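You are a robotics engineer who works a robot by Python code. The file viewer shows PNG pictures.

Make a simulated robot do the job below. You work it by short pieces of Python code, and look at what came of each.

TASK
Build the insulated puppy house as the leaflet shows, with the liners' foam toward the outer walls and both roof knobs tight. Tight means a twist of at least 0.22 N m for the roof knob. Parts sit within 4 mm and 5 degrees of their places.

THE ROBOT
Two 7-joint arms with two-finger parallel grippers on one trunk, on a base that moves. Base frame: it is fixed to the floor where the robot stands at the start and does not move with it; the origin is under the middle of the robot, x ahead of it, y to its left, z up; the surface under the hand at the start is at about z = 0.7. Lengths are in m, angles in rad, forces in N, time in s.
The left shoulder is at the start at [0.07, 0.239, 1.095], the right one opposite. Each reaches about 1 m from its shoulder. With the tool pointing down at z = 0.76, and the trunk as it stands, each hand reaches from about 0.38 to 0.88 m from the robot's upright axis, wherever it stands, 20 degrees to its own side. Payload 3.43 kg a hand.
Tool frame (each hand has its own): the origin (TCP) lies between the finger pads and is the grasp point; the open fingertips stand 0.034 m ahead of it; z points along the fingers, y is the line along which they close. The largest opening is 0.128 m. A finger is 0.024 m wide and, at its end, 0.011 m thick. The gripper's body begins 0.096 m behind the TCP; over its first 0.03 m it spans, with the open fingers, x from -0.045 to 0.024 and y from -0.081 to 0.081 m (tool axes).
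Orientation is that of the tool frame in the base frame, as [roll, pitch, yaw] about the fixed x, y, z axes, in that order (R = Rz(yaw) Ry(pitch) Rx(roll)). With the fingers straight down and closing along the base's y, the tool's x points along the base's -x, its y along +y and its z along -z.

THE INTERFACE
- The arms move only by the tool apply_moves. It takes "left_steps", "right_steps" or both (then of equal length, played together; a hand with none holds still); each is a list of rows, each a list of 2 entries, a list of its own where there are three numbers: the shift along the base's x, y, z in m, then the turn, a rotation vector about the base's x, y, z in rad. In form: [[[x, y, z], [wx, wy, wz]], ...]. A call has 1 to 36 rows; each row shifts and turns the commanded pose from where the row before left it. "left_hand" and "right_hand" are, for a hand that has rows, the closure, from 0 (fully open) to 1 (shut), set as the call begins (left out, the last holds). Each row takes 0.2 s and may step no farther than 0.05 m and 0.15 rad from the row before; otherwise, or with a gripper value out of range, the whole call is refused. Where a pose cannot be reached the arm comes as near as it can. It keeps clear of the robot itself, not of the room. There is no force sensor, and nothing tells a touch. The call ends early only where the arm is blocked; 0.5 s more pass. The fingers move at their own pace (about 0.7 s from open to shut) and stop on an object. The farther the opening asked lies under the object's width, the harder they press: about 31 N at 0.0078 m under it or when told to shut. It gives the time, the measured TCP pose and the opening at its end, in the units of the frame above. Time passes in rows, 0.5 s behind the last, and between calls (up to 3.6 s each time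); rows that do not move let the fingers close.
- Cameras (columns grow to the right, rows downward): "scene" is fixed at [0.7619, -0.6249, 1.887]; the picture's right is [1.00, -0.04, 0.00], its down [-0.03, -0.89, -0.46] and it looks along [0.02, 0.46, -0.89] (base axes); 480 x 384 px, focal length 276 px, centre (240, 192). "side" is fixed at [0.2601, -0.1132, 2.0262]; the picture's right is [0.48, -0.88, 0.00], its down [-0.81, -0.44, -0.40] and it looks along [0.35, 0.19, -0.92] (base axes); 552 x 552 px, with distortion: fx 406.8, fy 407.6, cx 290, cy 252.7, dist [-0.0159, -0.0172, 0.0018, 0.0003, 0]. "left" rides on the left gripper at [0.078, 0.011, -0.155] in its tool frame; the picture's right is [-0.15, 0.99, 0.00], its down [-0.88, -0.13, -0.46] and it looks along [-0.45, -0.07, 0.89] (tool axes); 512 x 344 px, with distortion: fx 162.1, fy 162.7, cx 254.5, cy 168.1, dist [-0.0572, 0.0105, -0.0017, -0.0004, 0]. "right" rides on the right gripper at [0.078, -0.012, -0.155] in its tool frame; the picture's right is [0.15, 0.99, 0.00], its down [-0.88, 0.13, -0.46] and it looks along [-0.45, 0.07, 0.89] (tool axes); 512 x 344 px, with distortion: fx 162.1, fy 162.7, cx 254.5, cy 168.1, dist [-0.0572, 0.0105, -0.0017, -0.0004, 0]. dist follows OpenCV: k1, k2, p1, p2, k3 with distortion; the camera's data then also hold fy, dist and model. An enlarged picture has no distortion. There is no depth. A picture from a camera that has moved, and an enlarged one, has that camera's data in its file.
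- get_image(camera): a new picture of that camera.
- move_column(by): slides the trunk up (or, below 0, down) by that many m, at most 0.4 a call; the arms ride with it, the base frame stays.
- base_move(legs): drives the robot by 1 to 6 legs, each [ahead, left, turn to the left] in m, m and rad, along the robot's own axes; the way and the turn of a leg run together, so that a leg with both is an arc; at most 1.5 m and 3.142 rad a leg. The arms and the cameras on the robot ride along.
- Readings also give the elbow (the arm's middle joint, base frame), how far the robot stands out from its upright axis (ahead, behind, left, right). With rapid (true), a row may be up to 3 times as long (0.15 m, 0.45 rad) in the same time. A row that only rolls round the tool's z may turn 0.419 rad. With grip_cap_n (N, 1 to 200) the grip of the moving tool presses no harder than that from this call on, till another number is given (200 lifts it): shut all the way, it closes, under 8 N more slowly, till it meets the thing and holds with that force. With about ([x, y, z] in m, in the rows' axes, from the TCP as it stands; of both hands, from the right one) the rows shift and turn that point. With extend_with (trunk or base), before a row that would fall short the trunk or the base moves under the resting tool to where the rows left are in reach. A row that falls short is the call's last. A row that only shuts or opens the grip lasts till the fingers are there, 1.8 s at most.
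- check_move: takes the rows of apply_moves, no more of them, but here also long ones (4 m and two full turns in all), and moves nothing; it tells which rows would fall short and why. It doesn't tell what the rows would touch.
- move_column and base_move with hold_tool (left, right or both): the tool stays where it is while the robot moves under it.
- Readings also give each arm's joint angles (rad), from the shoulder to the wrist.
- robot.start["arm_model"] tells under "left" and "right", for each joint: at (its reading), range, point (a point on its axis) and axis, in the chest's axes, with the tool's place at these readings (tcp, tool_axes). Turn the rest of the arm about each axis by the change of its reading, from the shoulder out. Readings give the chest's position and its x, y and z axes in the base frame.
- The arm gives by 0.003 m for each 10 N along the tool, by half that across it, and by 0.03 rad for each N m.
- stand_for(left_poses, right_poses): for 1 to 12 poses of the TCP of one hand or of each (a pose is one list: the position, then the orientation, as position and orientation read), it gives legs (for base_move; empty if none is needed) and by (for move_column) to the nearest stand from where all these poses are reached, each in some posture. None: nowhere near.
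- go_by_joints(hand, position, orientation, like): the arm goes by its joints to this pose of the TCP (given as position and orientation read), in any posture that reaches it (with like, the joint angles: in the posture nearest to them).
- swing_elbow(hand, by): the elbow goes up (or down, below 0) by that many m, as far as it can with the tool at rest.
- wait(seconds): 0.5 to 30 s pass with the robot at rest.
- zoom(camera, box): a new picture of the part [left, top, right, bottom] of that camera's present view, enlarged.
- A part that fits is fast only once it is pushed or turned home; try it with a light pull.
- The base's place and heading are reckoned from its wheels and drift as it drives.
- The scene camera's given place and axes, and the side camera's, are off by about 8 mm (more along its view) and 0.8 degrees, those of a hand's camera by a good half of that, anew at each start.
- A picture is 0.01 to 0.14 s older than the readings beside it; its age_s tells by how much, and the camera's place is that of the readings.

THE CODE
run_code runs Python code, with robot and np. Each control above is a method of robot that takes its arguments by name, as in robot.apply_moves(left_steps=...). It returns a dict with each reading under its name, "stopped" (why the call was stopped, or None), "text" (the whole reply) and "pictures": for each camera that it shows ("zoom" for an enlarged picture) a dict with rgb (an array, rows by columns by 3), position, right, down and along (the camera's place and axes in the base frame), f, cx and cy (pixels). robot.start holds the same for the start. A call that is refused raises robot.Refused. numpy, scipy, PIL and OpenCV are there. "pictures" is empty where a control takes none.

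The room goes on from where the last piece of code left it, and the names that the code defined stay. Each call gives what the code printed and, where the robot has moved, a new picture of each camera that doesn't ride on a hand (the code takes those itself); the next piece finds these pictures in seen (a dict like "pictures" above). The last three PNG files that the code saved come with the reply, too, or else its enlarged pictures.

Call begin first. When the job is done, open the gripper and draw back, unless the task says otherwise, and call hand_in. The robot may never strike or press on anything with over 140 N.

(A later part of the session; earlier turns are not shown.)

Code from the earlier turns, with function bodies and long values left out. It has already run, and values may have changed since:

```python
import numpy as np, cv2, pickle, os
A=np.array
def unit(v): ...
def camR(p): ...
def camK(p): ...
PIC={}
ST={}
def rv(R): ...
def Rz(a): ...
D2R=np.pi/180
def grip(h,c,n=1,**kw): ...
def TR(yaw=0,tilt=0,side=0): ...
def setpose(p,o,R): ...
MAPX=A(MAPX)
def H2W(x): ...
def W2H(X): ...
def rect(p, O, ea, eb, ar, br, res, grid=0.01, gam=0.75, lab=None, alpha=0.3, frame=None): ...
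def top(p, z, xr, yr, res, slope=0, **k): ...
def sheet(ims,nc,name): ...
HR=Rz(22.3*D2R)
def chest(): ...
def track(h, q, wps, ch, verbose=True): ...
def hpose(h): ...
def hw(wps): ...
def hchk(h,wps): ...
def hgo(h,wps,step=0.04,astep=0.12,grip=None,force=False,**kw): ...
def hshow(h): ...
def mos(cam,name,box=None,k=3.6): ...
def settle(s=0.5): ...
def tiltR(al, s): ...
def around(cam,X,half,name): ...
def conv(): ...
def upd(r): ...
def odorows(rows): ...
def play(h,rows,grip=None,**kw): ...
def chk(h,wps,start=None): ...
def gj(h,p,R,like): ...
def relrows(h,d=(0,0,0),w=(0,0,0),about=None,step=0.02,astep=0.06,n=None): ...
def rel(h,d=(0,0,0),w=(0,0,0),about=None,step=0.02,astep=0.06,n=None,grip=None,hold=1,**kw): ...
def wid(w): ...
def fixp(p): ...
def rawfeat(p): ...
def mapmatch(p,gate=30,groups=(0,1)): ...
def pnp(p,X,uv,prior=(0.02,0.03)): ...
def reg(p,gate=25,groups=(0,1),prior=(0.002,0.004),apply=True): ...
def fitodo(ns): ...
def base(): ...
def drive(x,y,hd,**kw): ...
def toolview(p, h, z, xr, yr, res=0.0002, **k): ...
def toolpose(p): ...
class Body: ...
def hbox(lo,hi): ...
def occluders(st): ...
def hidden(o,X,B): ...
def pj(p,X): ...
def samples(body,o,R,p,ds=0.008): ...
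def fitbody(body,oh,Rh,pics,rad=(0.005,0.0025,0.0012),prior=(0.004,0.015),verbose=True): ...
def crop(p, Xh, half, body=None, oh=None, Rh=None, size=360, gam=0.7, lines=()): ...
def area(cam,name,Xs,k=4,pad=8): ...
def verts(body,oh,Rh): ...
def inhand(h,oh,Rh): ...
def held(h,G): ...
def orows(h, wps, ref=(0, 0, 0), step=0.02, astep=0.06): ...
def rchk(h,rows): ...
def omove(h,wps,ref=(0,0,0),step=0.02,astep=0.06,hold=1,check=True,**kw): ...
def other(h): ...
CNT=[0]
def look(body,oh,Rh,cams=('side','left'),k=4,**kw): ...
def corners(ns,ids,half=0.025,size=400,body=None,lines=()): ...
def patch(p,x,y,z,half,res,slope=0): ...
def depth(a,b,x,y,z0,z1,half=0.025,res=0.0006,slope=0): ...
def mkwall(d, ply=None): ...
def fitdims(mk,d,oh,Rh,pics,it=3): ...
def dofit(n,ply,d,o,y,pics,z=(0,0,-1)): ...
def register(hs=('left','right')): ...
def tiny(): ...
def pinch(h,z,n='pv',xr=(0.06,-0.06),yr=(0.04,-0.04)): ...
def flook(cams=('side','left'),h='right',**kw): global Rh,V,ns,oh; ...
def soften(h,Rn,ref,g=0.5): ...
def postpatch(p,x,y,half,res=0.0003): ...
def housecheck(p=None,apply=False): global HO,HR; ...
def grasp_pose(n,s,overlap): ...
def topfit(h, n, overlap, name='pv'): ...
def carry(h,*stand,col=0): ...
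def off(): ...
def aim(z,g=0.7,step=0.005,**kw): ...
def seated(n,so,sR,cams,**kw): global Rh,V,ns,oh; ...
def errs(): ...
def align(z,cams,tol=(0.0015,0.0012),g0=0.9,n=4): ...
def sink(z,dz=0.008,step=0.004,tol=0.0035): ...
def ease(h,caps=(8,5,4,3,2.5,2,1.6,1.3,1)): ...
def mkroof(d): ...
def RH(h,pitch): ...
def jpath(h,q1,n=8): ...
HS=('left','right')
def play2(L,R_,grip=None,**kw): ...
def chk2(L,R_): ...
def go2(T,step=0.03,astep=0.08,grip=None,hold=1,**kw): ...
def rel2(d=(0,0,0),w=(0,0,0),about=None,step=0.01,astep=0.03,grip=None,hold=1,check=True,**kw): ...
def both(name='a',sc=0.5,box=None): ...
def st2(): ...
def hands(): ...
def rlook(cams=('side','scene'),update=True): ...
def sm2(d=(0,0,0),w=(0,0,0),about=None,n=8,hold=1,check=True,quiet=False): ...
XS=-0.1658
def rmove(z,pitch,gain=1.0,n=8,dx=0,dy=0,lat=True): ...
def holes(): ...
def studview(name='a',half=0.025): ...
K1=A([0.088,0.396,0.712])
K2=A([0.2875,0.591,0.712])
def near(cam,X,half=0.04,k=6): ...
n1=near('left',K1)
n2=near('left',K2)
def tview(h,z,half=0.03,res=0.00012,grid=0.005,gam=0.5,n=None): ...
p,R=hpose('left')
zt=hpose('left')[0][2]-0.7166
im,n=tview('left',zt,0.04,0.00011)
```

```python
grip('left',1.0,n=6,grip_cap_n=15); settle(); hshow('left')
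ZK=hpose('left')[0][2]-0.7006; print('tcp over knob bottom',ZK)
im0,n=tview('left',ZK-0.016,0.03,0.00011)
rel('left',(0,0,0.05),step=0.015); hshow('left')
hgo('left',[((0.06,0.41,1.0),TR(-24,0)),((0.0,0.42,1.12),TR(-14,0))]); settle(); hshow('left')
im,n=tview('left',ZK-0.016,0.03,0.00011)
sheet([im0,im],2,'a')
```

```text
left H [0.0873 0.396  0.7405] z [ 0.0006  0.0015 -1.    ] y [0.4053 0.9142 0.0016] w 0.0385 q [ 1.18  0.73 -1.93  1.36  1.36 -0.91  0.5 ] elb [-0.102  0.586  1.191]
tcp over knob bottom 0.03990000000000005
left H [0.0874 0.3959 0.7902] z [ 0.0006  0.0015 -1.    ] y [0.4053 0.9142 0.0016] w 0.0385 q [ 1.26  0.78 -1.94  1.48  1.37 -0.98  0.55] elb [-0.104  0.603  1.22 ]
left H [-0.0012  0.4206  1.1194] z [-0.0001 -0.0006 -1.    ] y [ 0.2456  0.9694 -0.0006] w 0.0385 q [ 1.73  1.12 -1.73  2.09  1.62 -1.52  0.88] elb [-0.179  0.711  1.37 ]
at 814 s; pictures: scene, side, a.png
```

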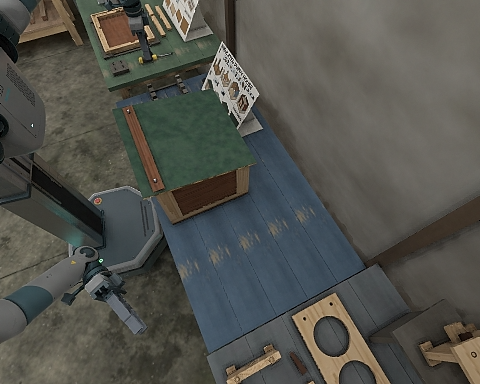

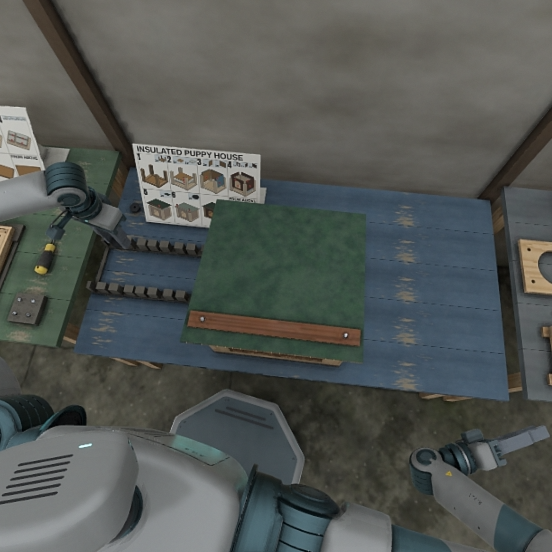

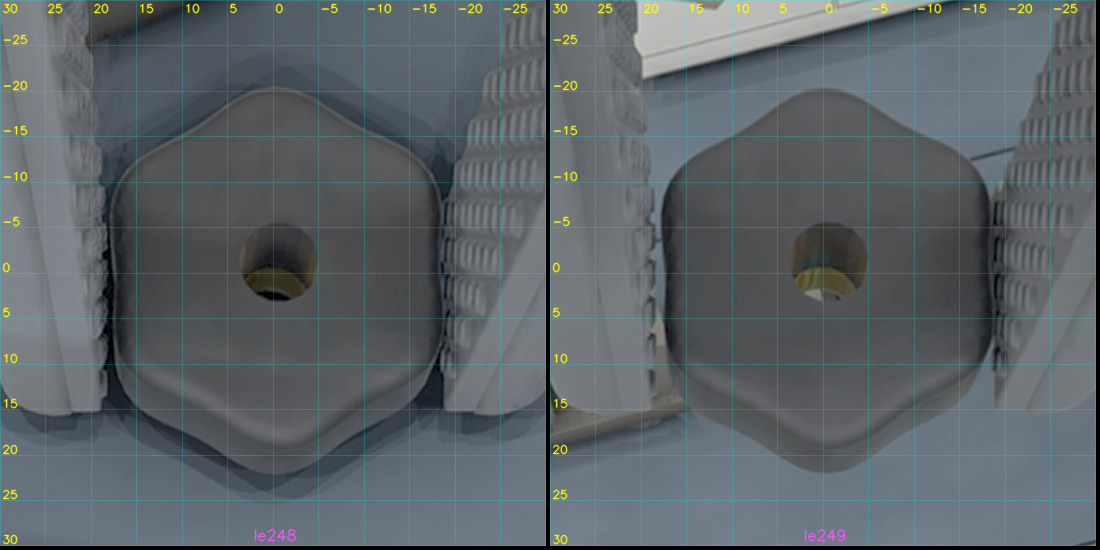

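```python
def register(hs=('left','right')):
    ok=[]
    for h in hs:
        CNT[0]+=1; n='%s%d'%(h[:2],CNT[0]); p=mos(h,n); ids,uv=mapmatch(p,50); o,R,x,r,sd=pnp(p,MAPX[ids],uv,(0.03,0.04))
        if (r<1.2).sum()<40: print('too few',h,(r<1.2).sum()); continue
        setpose(p,o,R); reg(p,gate=8,prior=(0.01,0.01)); ok.append(n)
    if ok: fitodo(ok)
    print('base',base().round(3)); return ok
upd(robot.move_column(by=0.10)); drive(-0.72,0.0,0); settle()
ok=register(('left',))
for h in HS: hshow(h)
wp=[((-0.42,-0.45,1.12),Rz(-0.4)@RH('right',0)),((-0.38,-0.2,1.08),Rz(0.1)@RH('right',0)),((-0.31,0.05,1.05),Rz(0.52)@RH('right',0))]
print(hchk('right',wp))
track('right',A(ST['right_joint angles']),[hpose('right')]+wp,chest()); tiny()
```

```text
base [-0.718  0.005 -0.325] None
reg le250 n 338 inl [(0, 306, 338), (1, 0, 0)] d mm [-0. -0.  0.] mrad [0. 0. 0.] sd [0.2 0.2 0.1 0.1 0.2 0.1]
odo [ 0.0007 -0.0012 -0.0063] res [[-0.  -0.   0.1  0.4  0.7 -0. ]]
base [-0.717  0.006 -0.429]
left H [-0.2089  0.3536  1.2209] z [-0.0001 -0.0016 -1.    ] y [ 0.0908  0.9959 -0.0016] w 0.0385 q [ 1.73  1.12 -1.72  2.09  1.63 -1.53  0.87] elb [-0.428  0.614  1.473]
right H [-0.394  -0.6888  1.1727] z [ 0.5211 -0.8535 -0.0012] y [ 0.0011  0.0021 -1.    ] w 0.0275 q [ 0.13  1.62 -1.25  2.28 -0.51 -1.92  0.87] elb [-0.642 -0.666  1.432]
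every row is in reach
   [-0.394 -0.689  1.173] e 0.0000 [ 0.14  1.62 -1.25  2.27 -0.51 -1.91  0.86] elb [-0.64 -0.67  1.43]
   [-0.42 -0.45  1.12] e 0.0000 [-0.24  1.3  -1.24  2.42 -1.36 -1.81  0.48] elb [-0.68 -0.64  1.3 ]
   [-0.38 -0.2   1.08] e 0.0000 [-0.19  0.87 -1.2   2.36 -1.51 -1.22  0.1 ] elb [-0.7  -0.54  1.14]
   [-0.31  0.05  1.05] e 0.0000 [ 0.09  0.44 -1.27  2.09 -1.24 -0.8  -0.16] elb [-0.61 -0.39  1.04]
at 818 s; pictures: scene, side, t.png
```

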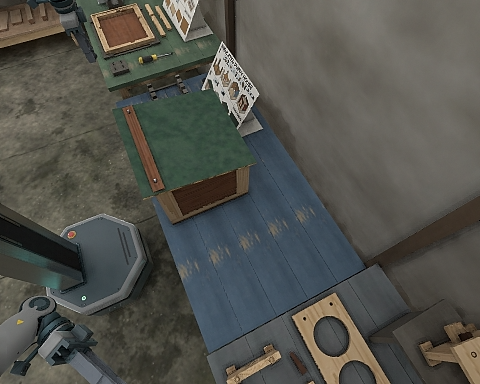

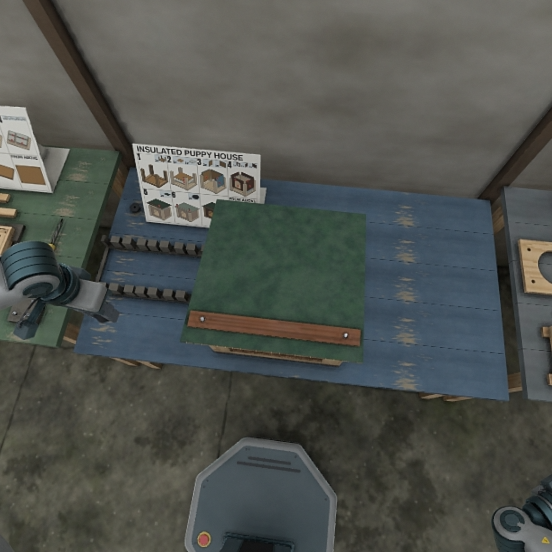

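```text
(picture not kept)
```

```python
hgo('right',wp,grip=0.0); hshow('right')
SL=A([XS,0.1759,1.057]); SR=A([XS,-0.1759,1.057])
hgo('left',[((XS,0.1759,1.17),TR(0,0)),((XS,0.1759,1.057+0.040+0.025),TR(0,0))],step=0.03); settle(); hshow('left')
p,R=hpose('left')
print(hchk('left',[(p,TR(a,0)) for a in (45,90,45,0,-60,-120,-180,-230)]))
nr=near('right',SL+A([0,0,0.015]),0.045); ns_=near('side',SL+A([0,0,0.015]),0.04); nc=near('scene',SL+A([0,0,0.015]),0.04)
im,n=tview('left',p[2]-1.057,0.04,0.00016)
sheet([crop(k,SL+A([0,0,0.018]),0.04,size=500,gam=0.55) for k in(nr,ns_,nc)]+[im],2,'a')
```

```text
right H [-0.3128  0.0517  1.0491] z [0.8692 0.4945 0.0018] y [ 0.003  -0.0017 -1.    ] w 0.128 q [ 0.34  0.48 -1.6   2.1  -1.23 -1.09 -0.04] elb [-0.522 -0.401  1.069]
left H [-0.166   0.1758  1.122 ] z [ 0.002   0.0006 -1.    ] y [0.0059 1.     0.0006] w 0.0385 q [ 1.56  0.68 -1.78  1.96  1.48 -1.37  1.29] elb [-0.291  0.485  1.431]
every row is in reach
at 828 s; pictures: scene, side, a.png
```

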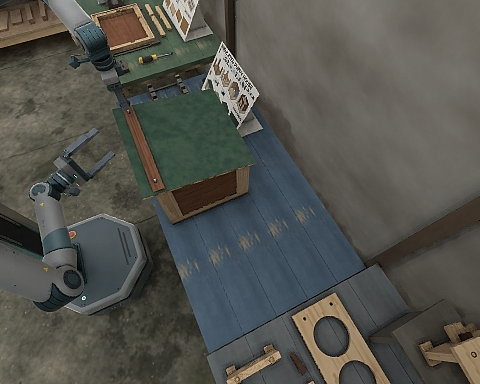

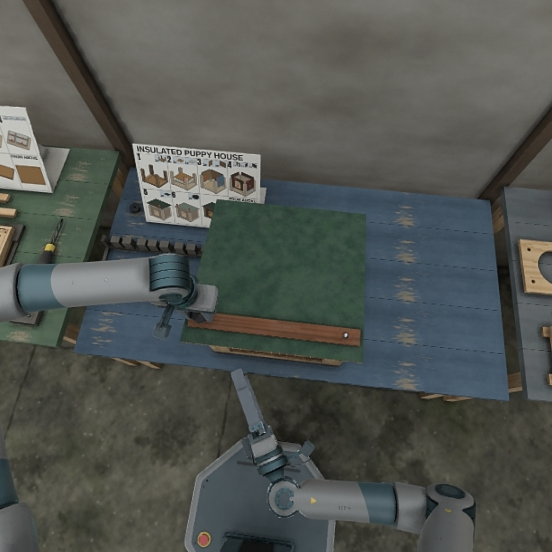

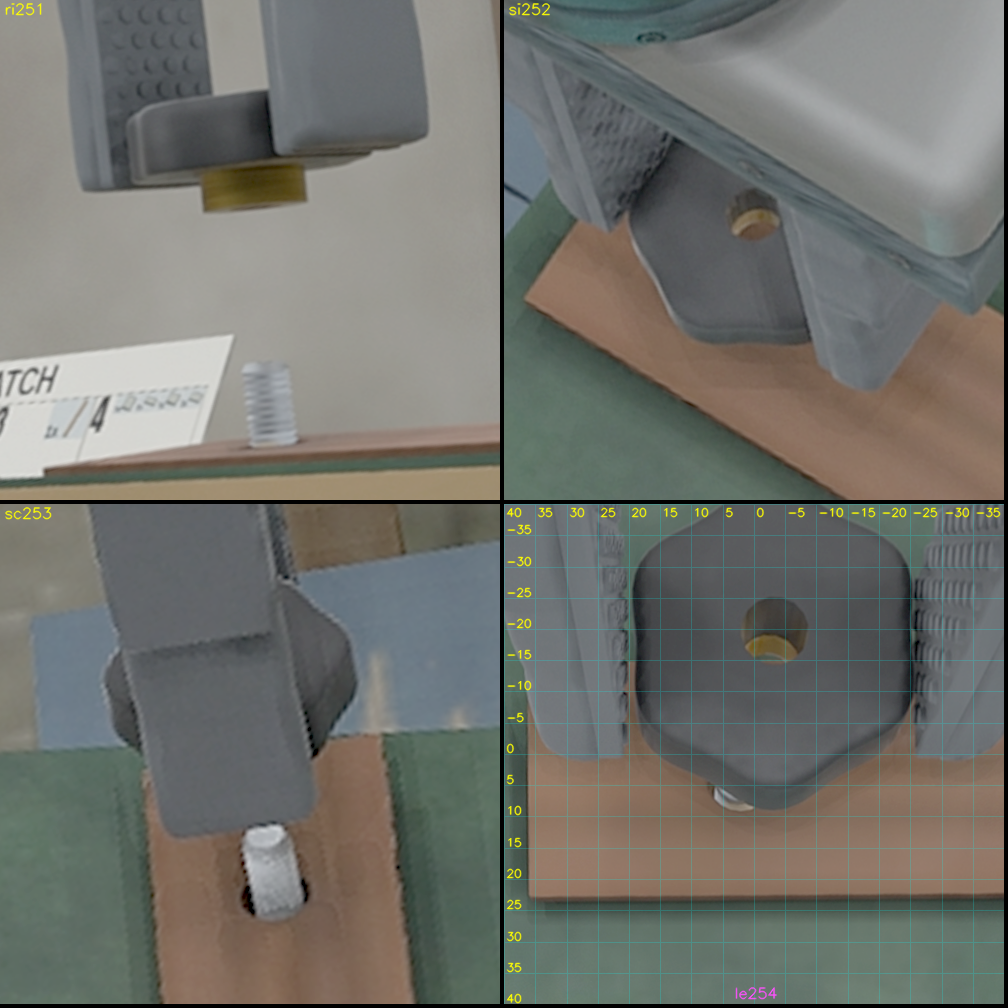

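```python
def vview(n,X,half=0.03,zr=(-0.02,0.035),res=0.0001,grid=0.005,gam=0.55,alpha=0.15):
    p=PIC[n]; d=X-W2H(p['position']); d[2]=0; d=unit(d); r=A([d[1],-d[0],0])
    return rect(p,X,r,[0,0,1],(-half,half),(zr[1],zr[0]),res,grid=grid,gam=gam,alpha=alpha),r
def kview(S,ztop,name='a',obs='right',own=True):
    nr=near(obs,S+A([0,0,0.005]),0.04); im,r=vview(nr,S); ims=[im]
    n2=near('side',[S[0],S[1],ztop],0.03); ims.append(rect(n2,[S[0],S[1],ztop],[0,1,0],[1,0,0],(0.0275,-0.0275),(0.0275,-0.0275),0.0001,grid=0.005,gam=0.55,alpha=0.15))
    if own: ims.append(tview('left',hpose('left')[0][2]-ztop,0.0275,0.0001)[0])
    sheet(ims,3,name); print('obs right dir',r.round(2)); return nr,n2
hgo('left',[((XS,0.1759,1.115),TR(45,0)),((XS,0.1759,1.11),TR(88,0))],astep=0.14)
hgo('left',[((XS,0.1759,1.057+0.040+0.005),TR(88,0))],step=0.005); settle(); hshow('left')
kview(SL,hpose('left')[0][2]-0.040+0.0165)
```

```text
left H [-0.1668  0.1766  1.1023] z [ 0.0016 -0.0011 -1.    ] y [-0.9995  0.0327 -0.0016] w 0.0385 q [ 1.48  0.68 -1.72  1.94  1.42 -1.4   2.83] elb [-0.293  0.484  1.405]
obs right dir [ 0.74 -0.67  0.  ]
at 832 s; pictures: scene, side, a.png
```

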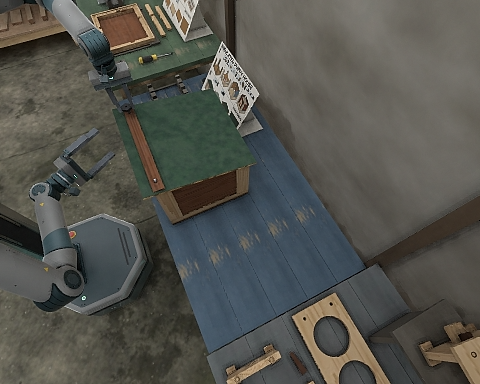

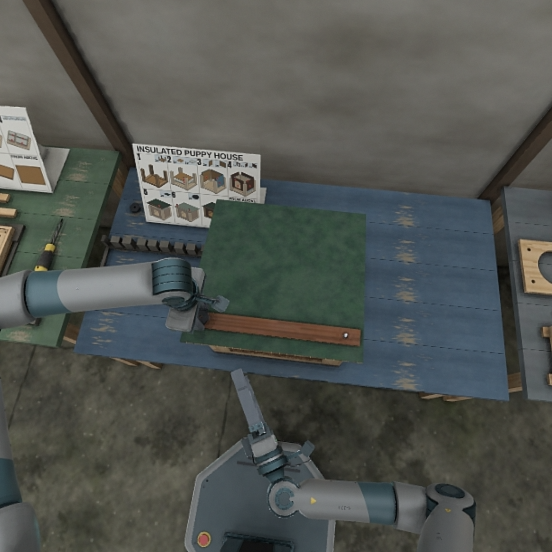

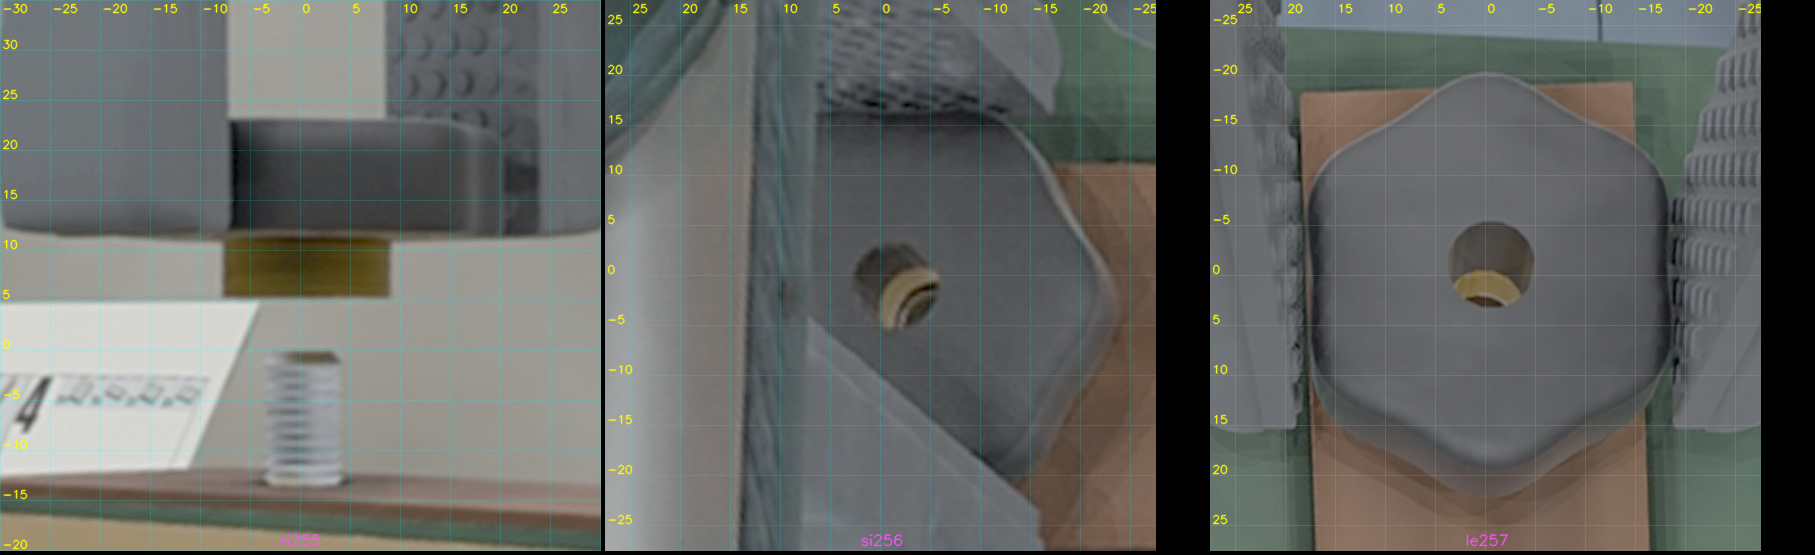

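```python
def hubm(S,obs='right',n=None):
    # lateral place (mm) and underside height of the brass hub, relative to S, in the observer's picture
    if n is None: n=near(obs,S,0.03)
    p=PIC[n]; d=S-W2H(p['position']); d[2]=0; d=unit(d); r=A([d[1],-d[0],0]); res=0.0001
    M=np.stack([HR@r*res,A([0,0,-res]),H2W(S-0.02*r+A([0,0,0.02]))-A(p['position'])],1)
    im=cv2.warpPerspective(p['rgb'],camK(p)[0]@camR(p).T@M,(401,401),flags=cv2.WARP_INVERSE_MAP|cv2.INTER_CUBIC).astype(float)
    m=((im[...,2]<0.42*im[...,1])&(im[...,1]>0.68*im[...,0])&(im[...,1]>8)).astype(np.uint8); m=cv2.morphologyEx(m,cv2.MORPH_OPEN,np.ones((5,5),np.uint8))
    k,lab,st,ce=cv2.connectedComponentsWithStats(m)
    if k<2: print('no hub'); return n,None,None
    i=1+st[1:,4].argmax(); m=lab==i; ys,xs=np.where(m); rows=[y for y in np.unique(ys) if m[y].sum()>0.9*m.sum(1).max()]
    l=np.median([np.where(m[y])[0][0] for y in rows]); rr=np.median([np.where(m[y])[0][-1] for y in rows]); cols=range(int(l)+15,int(rr)-15); b=np.median([np.where(m[:,x])[0][-1] for x in cols if m[:,x].any()]); t=np.median([np.where(m[:,x])[0][0] for x in cols if m[:,x].any()])
    lat,zb=(l+rr)/20-20,20-b/10; print('  hub lat %.2f width %.1f bottom %.2f top %.2f'%(lat,(rr-l)/10,zb,20-t/10),'tcp',((hpose('left')[0]-S)*1000).round(1),'j7 %.3f'%ST['left_joint angles'][6]); return n,lat,zb
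rel('left',(0.0008,0.0016,0)); settle(); hubm(SL)
for i in range(4):
    rel('left',w=(0,0,-80*D2R),astep=0.15); hubm(SL)
for i in range(2):
    rel('left',w=(0,0,160*D2R),astep=0.15); hubm(SL)
settle(); hshow('left'); kview(SL,hpose('left')[0][2]-0.040+0.0165)
```

```text
hub lat 0.00 width 15.4 bottom 5.60 top 10.60 tcp [ 0.4  2.5 46.4] j7 2.820
  hub lat 0.65 width 15.3 bottom 5.10 top 10.00 tcp [ 2.3  2.7 44.2] j7 1.422
  hub lat 1.23 width 15.3 bottom 5.60 top 10.40 tcp [ 0.1  2.2 45. ] j7 0.042
  hub lat 0.40 width 15.4 bottom 5.40 top 10.30 tcp [ 0.3  2.4 44.7] j7 -1.347
  hub lat 0.70 width 15.4 bottom 5.40 top 10.60 tcp [ 1.6  2.  44.8] j7 -2.747
  hub lat 1.70 width 15.2 bottom 5.10 top 9.80 tcp [ 2.1  2.3 44.4] j7 0.033
  hub lat 1.10 width 15.4 bottom 5.80 top 10.70 tcp [ 1.7  1.6 45.1] j7 2.819
left H [-0.1643  0.1777  1.102 ] z [-0.0006 -0.001  -1.    ] y [-0.9993  0.0367  0.0006] w 0.0385 q [ 1.48  0.68 -1.73  1.94  1.43 -1.4   2.82] elb [-0.293  0.484  1.405]
obs right dir [ 0.74 -0.67  0.  ]
at 853 s; pictures: scene, side, a.png
```

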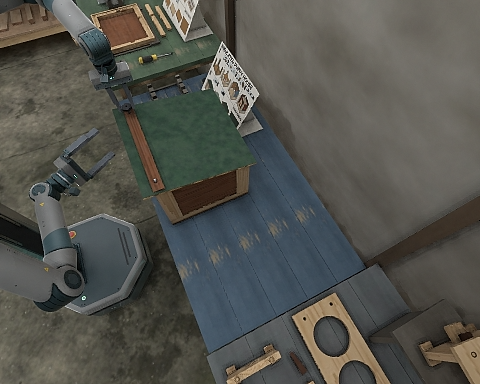

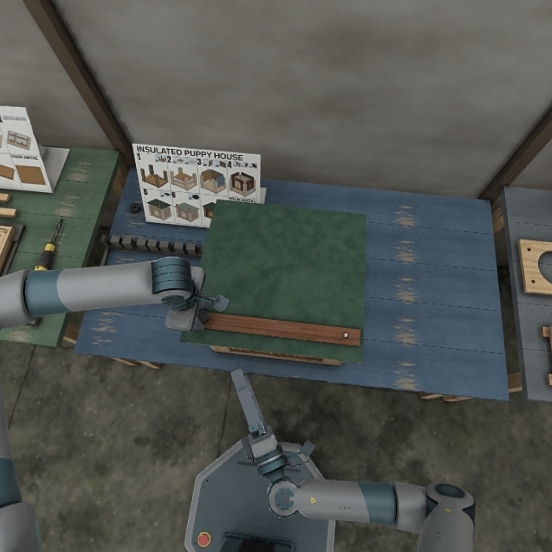

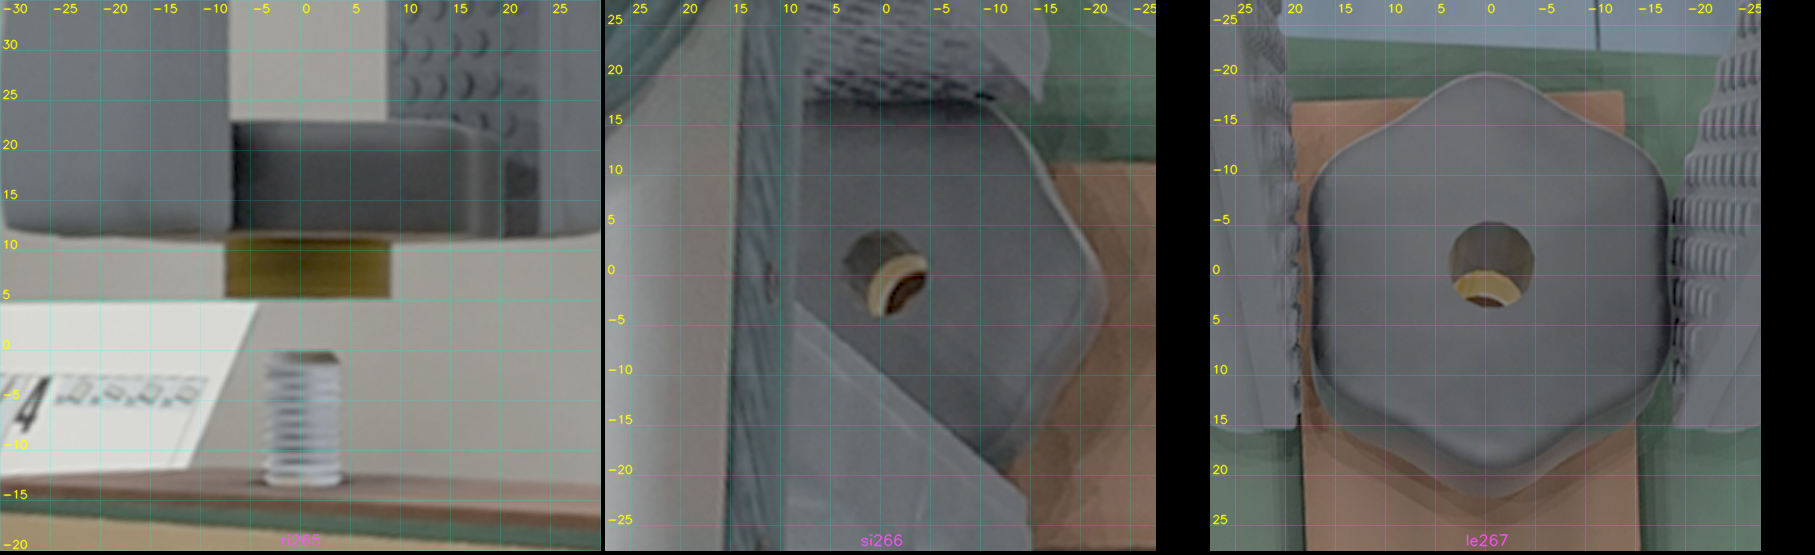

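```python
OBSP=(A(PIC['ri265']['position']).copy(),camR(PIC['ri265']).copy())
near0=near
def near(cam,X,half=0.04,k=6):
    n=near0(cam,X,half,k)
    if cam=='right' and OBSP is not None: setpose(PIC[n],*OBSP)
    return n
rel('left',(-0.0003,0.0003,-0.0055),step=0.002); hubm(SL)
rel('left',(0,0,-0.002),step=0.001); hubm(SL); settle()
hshow('left'); kview(SL,1.057-0.002+0.0165)
```

```text
hub lat 0.15 width 15.3 bottom 0.40 top 5.10 tcp [-0.4  0.5 39. ] j7 2.815
  hub lat -0.10 width 15.0 bottom -2.00 top 2.70 tcp [ 1.4  2.8 37.3] j7 2.815
left H [-0.1644  0.1786  1.0942] z [-0.0006 -0.001  -1.    ] y [-0.9993  0.0367  0.0006] w 0.0385 q [ 1.47  0.68 -1.73  1.93  1.41 -1.39  2.82] elb [-0.292  0.485  1.4  ]
obs right dir [ 0.74 -0.67  0.  ]
at 855 s; pictures: scene, side, a.png
```

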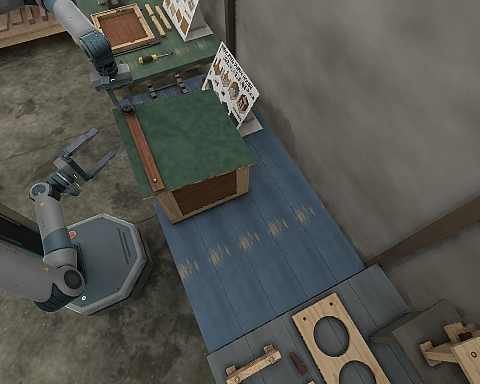

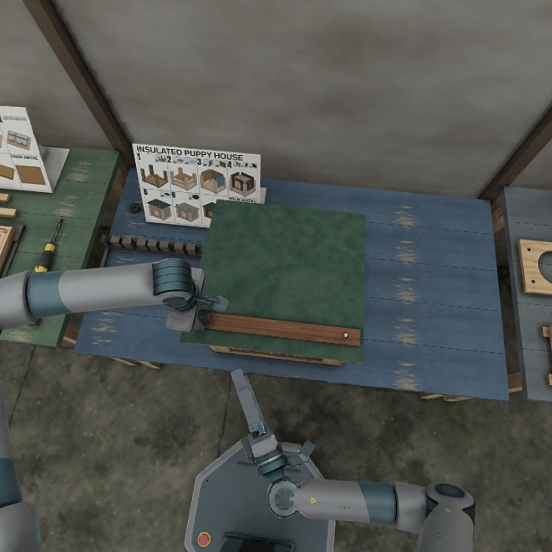

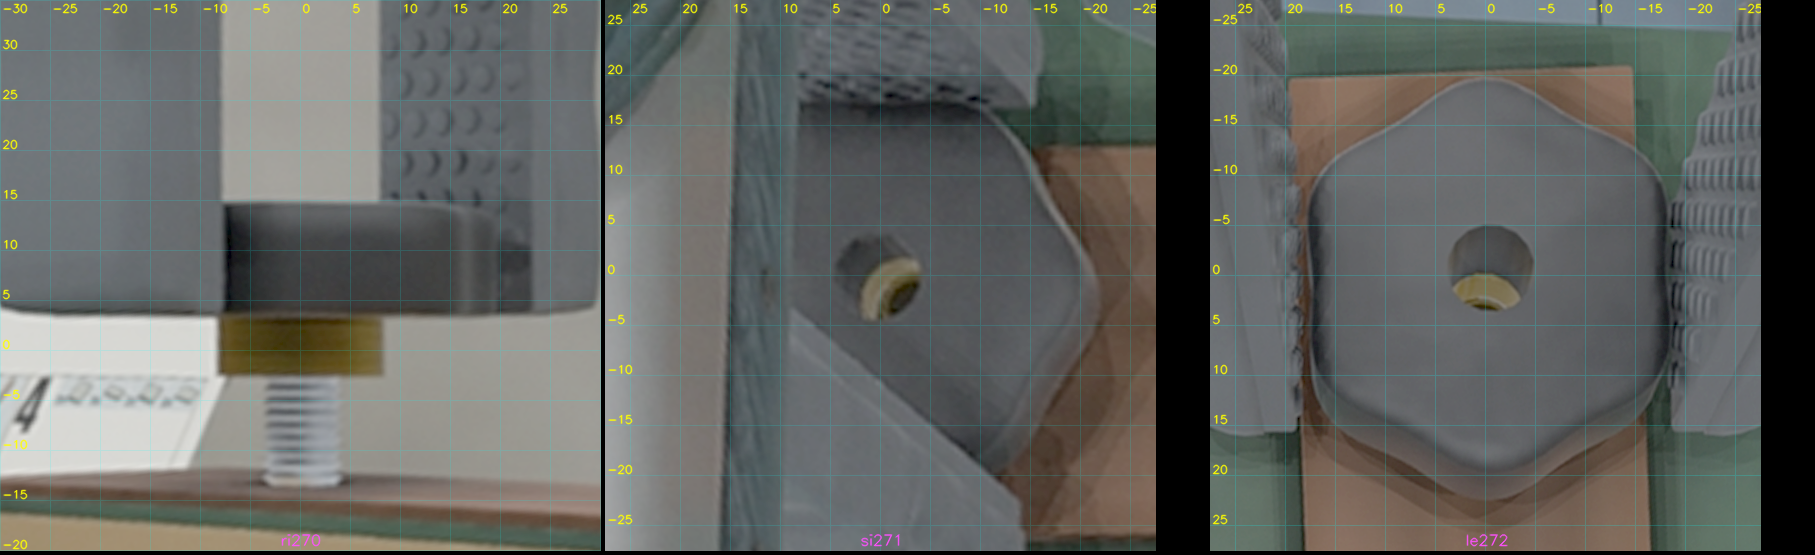

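```python
zprev=-2.0
for i in range(4):
    rel('left',(0,0,-0.0015),step=0.001); n,lat,zb=hubm(SL)
    if zb>zprev-0.6: break
    zprev=zb
settle(); hshow('left'); kview(SL,1.057+zb/1000-0.0005+0.0165)
```

```text
hub lat -0.20 width 15.0 bottom -3.10 top 1.60 tcp [ 0.5  2.9 36.6] j7 2.817
  hub lat -1.85 width 10.1 bottom -4.30 top 0.60 tcp [ 1.7  2.4 35. ] j7 2.815
  hub lat -2.55 width 10.3 bottom -6.10 top -1.50 tcp [-0.2  2.6 34.1] j7 2.813
  hub lat -3.65 width 7.5 bottom -8.10 top -2.90 tcp [ 0.7  1.8 31.5] j7 2.817
left H [-0.1652  0.1777  1.0885] z [ 0.0015 -0.0031 -1.    ] y [-0.9993  0.0367 -0.0016] w 0.0385 q [ 1.46  0.68 -1.74  1.93  1.4  -1.38  2.82] elb [-0.295  0.485  1.395]
obs right dir [ 0.74 -0.67  0.  ]
at 859 s; pictures: scene, side, a.png
```

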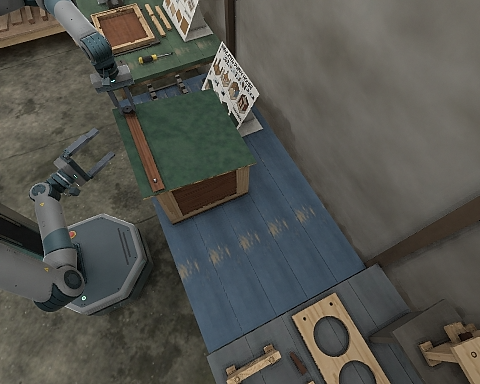

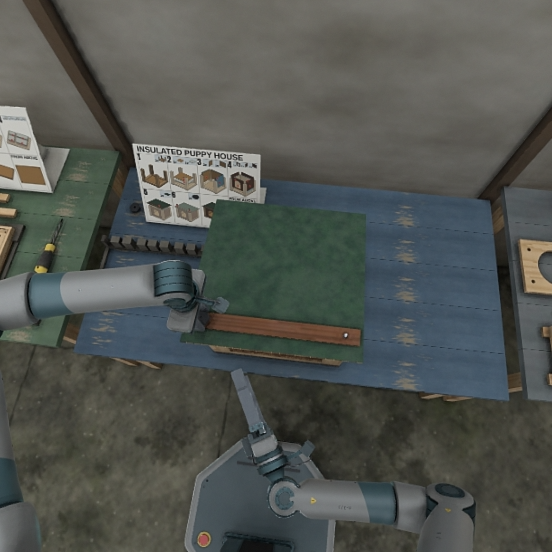

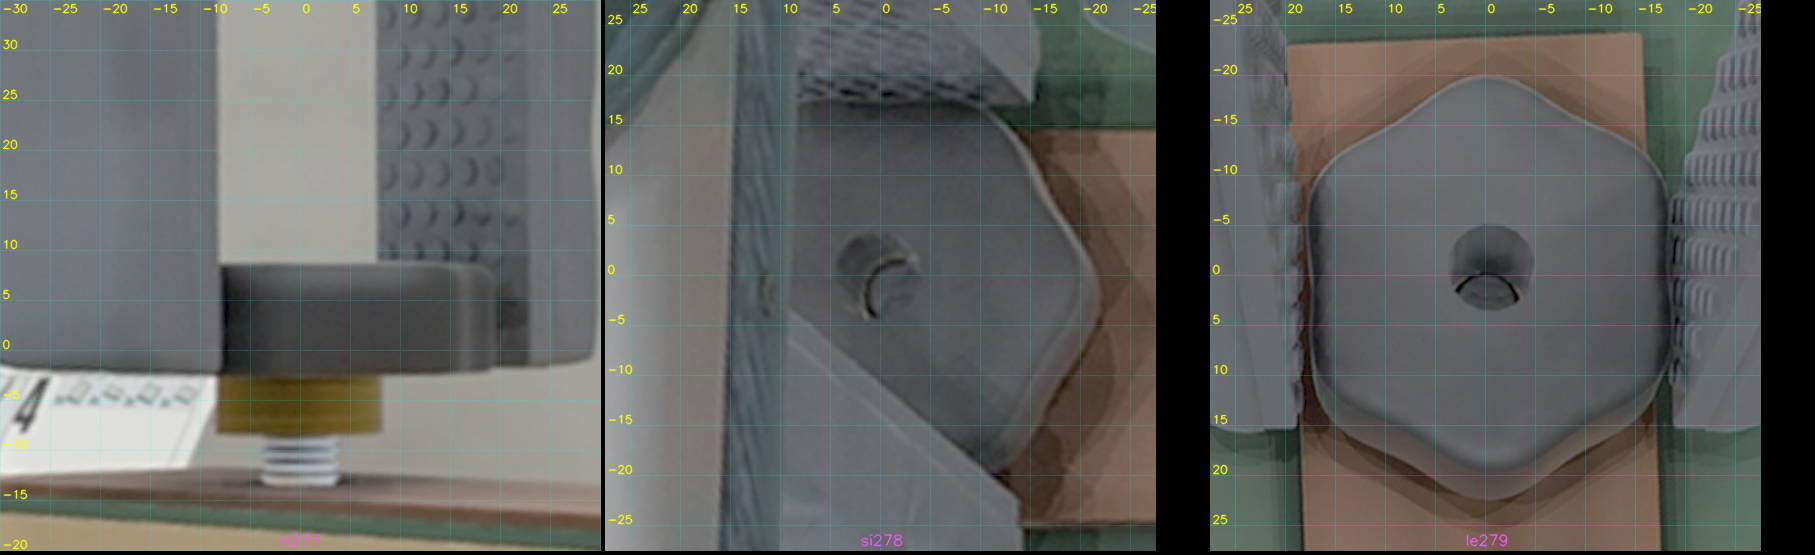

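```python
def hubm(S,obs='right',n=None,verbose=True):
    if n is None: n=near(obs,S,0.03)
    p=PIC[n]; d=S-W2H(p['position']); d[2]=0; d=unit(d); r=A([d[1],-d[0],0]); res=0.0001
    M=np.stack([HR@r*res,A([0,0,-res]),H2W(S-0.02*r+A([0,0,0.02]))-A(p['position'])],1)
    im=cv2.warpPerspective(p['rgb'],camK(p)[0]@camR(p).T@M,(401,401),flags=cv2.WARP_INVERSE_MAP|cv2.INTER_CUBIC).astype(float)
    m=((im[...,2]<0.45*im[...,1])&(im[...,1]>0.6*im[...,0])&(im[...,1]>6)).astype(np.uint8); m[345:]=0; m=cv2.morphologyEx(m,cv2.MORPH_OPEN,np.ones((5,5),np.uint8))
    k,lab,st,ce=cv2.connectedComponentsWithStats(m)
    if k<2: print('no hub'); return n,None,None
    i=1+st[1:,4].argmax(); m=lab==i; ys,xs=np.where(m); l,rr=np.percentile(xs,[0.5,99.5]); cols=range(int(l)+15,int(rr)-15); b=np.median([np.where(m[:,x])[0][-1] for x in cols if m[:,x].any()]); t=np.median([np.where(m[:,x])[0][0] for x in cols if m[:,x].any()])
    lat,zb=(l+rr)/20-20,20-b/10
    if verbose: print('  hub lat %.2f width %.1f bottom %.2f top %.2f'%(lat,(rr-l)/10,zb,20-t/10),'tcp',((hpose('left')[0]-S)*1000).round(1),'j7 %.3f'%ST['left_joint angles'][6],'w',ST['left_grip_width'])
    return n,lat,zb
n,lat,zprev=hubm(SL); ims=[vview(n,SL,0.03,(-0.02,0.015))[0]]
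for i in range(3):
    rel('left',(0,0,-0.0012),step=0.001); n,lat,zb=hubm(SL); ims.append(vview(n,SL,0.03,(-0.02,0.015))[0])
    if zb>zprev-0.3: break
    zprev=zb
settle(); hshow('left'); sheet(ims,2,'a')
```

```text
hub lat -0.15 width 15.1 bottom -8.10 top -2.90 tcp [ 0.6  1.8 31.5] j7 2.817 w 0.0385
  hub lat 0.10 width 15.2 bottom -8.20 top -3.10 tcp [ 0.6  1.8 31.5] j7 2.817 w 0.0385
left H [-0.1652  0.1777  1.0885] z [ 0.0035 -0.0041 -1.    ] y [-0.9994  0.0347 -0.0036] w 0.0385 q [ 1.46  0.68 -1.74  1.93  1.4  -1.38  2.82] elb [-0.296  0.484  1.395]
at 860 s; pictures: scene, side, a.png
```

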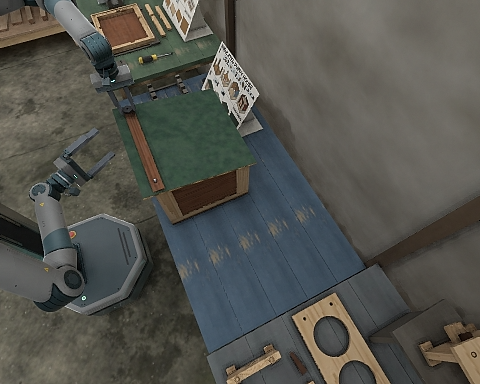

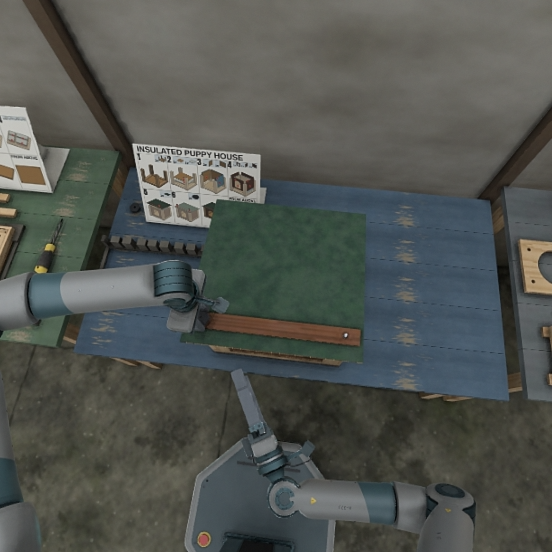

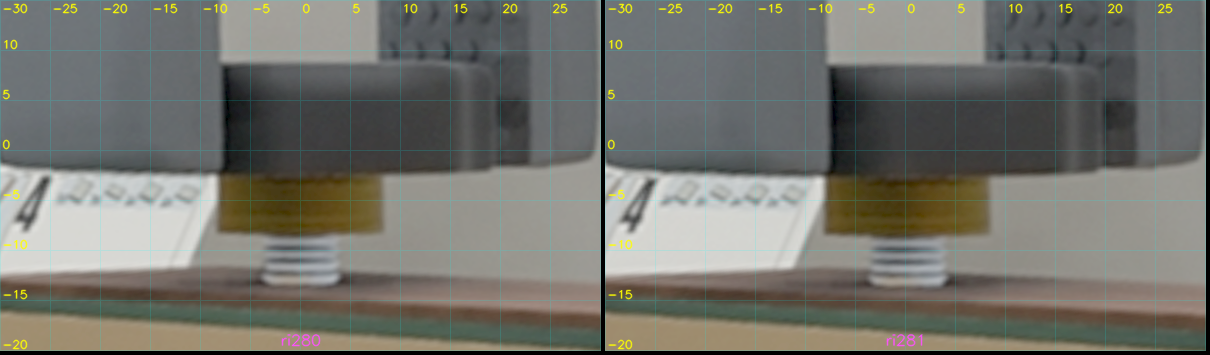

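```python
def twist(a,pitch=0.00125,astep=0.15,d=(0,0,0)):
    j0=ST['left_joint angles'][6]; R0=hpose('left')[1]
    rel('left',A(d,float)+A([0,0,pitch*a/(2*np.pi)]),w=(0,0,a),astep=astep)
    R=hpose('left')[1]; e=rv(R@(Rz(a)@R0).T); print('twist %.3f lag mrad'%a,(e*1000).round(0),'j7 lag %.0f'%((ST['left_joint angles'][6]-j0-a)*1000),end=''); return e[2]
rel('left',(0,0,-0.0006)); hubm(SL); ims=[]
for i in range(4):
    e=twist(-80*D2R); n,lat,zb=hubm(SL); ims.append(vview(n,SL,0.03,(-0.02,0.015))[0])
    if e>0.025: break
hshow('left'); sheet(ims,2,'a')
```

```text
hub lat 0.10 width 15.2 bottom -8.25 top -3.00 tcp [ 0.6  1.8 31.4] j7 2.817 w 0.0385
twist -1.396 lag mrad [1. 1. 3.] j7 lag 7  hub lat 0.10 width 15.2 bottom -8.40 top -3.20 tcp [ 0.3  2.3 31.1] j7 1.428 w 0.0385
twist -1.396 lag mrad [0. 3. 1.] j7 lag 6  hub lat 0.20 width 15.2 bottom -8.70 top -3.60 tcp [ 1.1  3.  31.1] j7 0.038 w 0.0385
twist -1.396 lag mrad [-3.  1.  3.] j7 lag 18  hub lat -0.15 width 15.3 bottom -9.20 top -4.00 tcp [ 1.5  2.7 30.9] j7 -1.340 w 0.0385
twist -1.396 lag mrad [-3. -4. -5.] j7 lag 3  hub lat 0.10 width 15.2 bottom -9.30 top -4.00 tcp [-0.4  4.2 31.7] j7 -2.733 w 0.0385
left H [-0.1662  0.1801  1.0887] z [ 0.0092 -0.0042 -0.9999] y [-0.7861 -0.6181 -0.0046] w 0.0385 q [ 1.61  0.64 -1.97  1.93  1.46 -1.2  -2.73] elb [-0.287  0.472  1.449]
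at 871 s; pictures: scene, side, a.png
```

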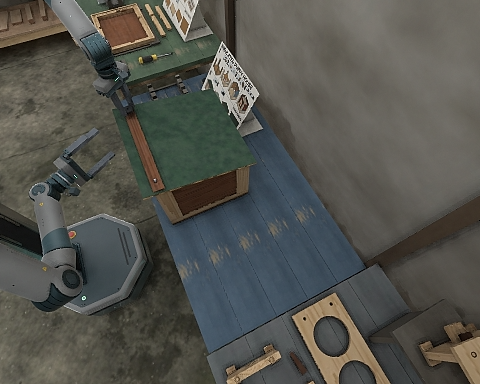

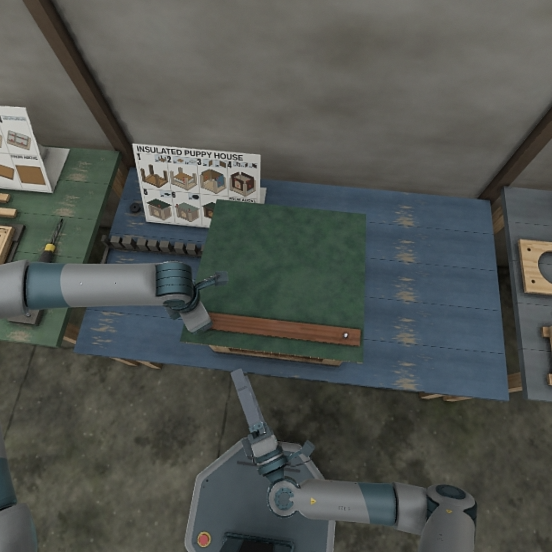

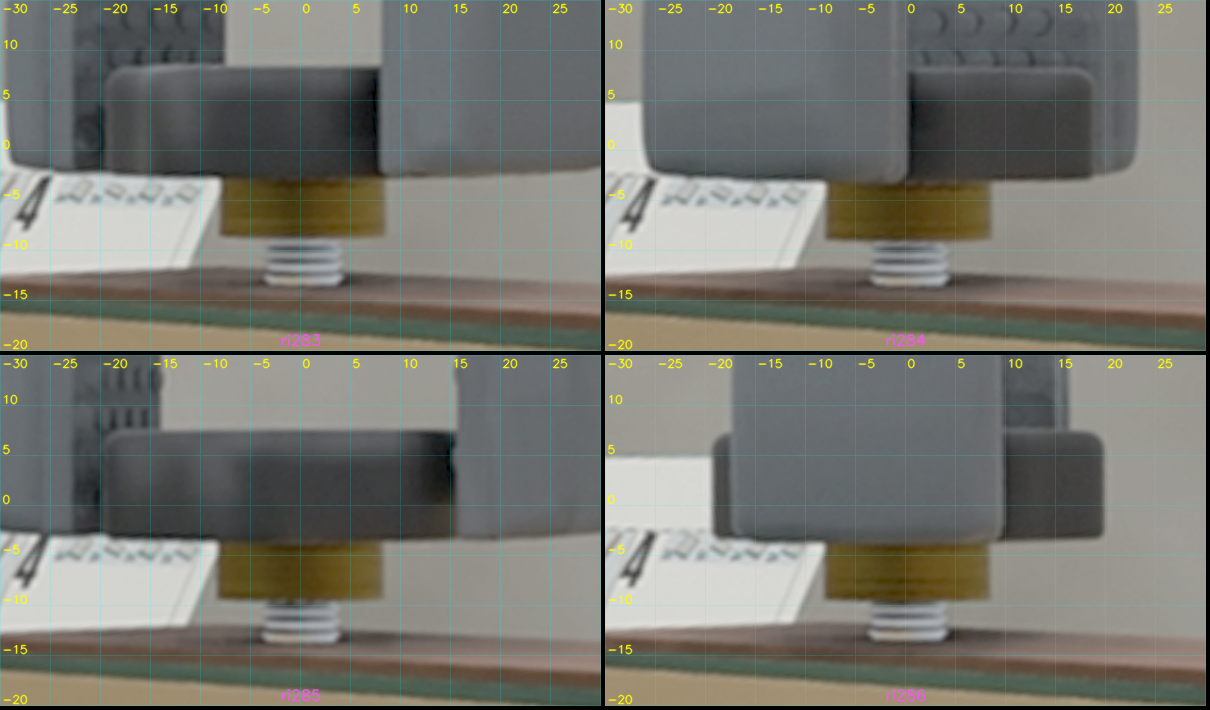

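```python
rel('left',(0,0,0.0035),step=0.002); hubm(SL)
rel('left',(0,0,-0.0017),step=0.002); hubm(SL)
grip('left',wid(0.054),n=3); hubm(SL); hshow('left')
rel('left',w=(0,0,300*D2R),astep=0.3); settle(); n,lat,zb=hubm(SL); hshow('left')
kview(SL,1.057+zb/1000-0.0003+0.0165)
```

```text
hub lat -0.45 width 15.3 bottom -9.00 top -3.80 tcp [-0.4  4.2 31.7] j7 -2.733 w 0.0385
  hub lat -0.15 width 15.3 bottom -9.30 top -4.10 tcp [-0.4  4.2 31.7] j7 -2.731 w 0.0385
  hub lat 0.10 width 15.2 bottom -9.20 top -4.00 tcp [-0.6  2.2 30.8] j7 -2.733 w 0.0544
left H [-0.1664  0.1781  1.0878] z [ 0.0072 -0.0033 -1.    ] y [-0.7861 -0.6181 -0.0036] w 0.0544 q [ 1.61  0.65 -1.97  1.94  1.46 -1.2  -2.73] elb [-0.283  0.474  1.449]
  hub lat 0.10 width 15.2 bottom -9.20 top -4.00 tcp [-1.3  2.2 30.4] j7 2.468 w 0.0544
left H [-0.1671  0.1781  1.0874] z [-0.0039 -0.0114 -0.9999] y [-0.9291  0.3697 -0.0006] w 0.0544 q [ 1.45  0.68 -1.74  1.92  1.4  -1.37  2.47] elb [-0.297  0.487  1.397]
obs right dir [ 0.74 -0.67  0.  ]
at 878 s; pictures: scene, side, a.png
```

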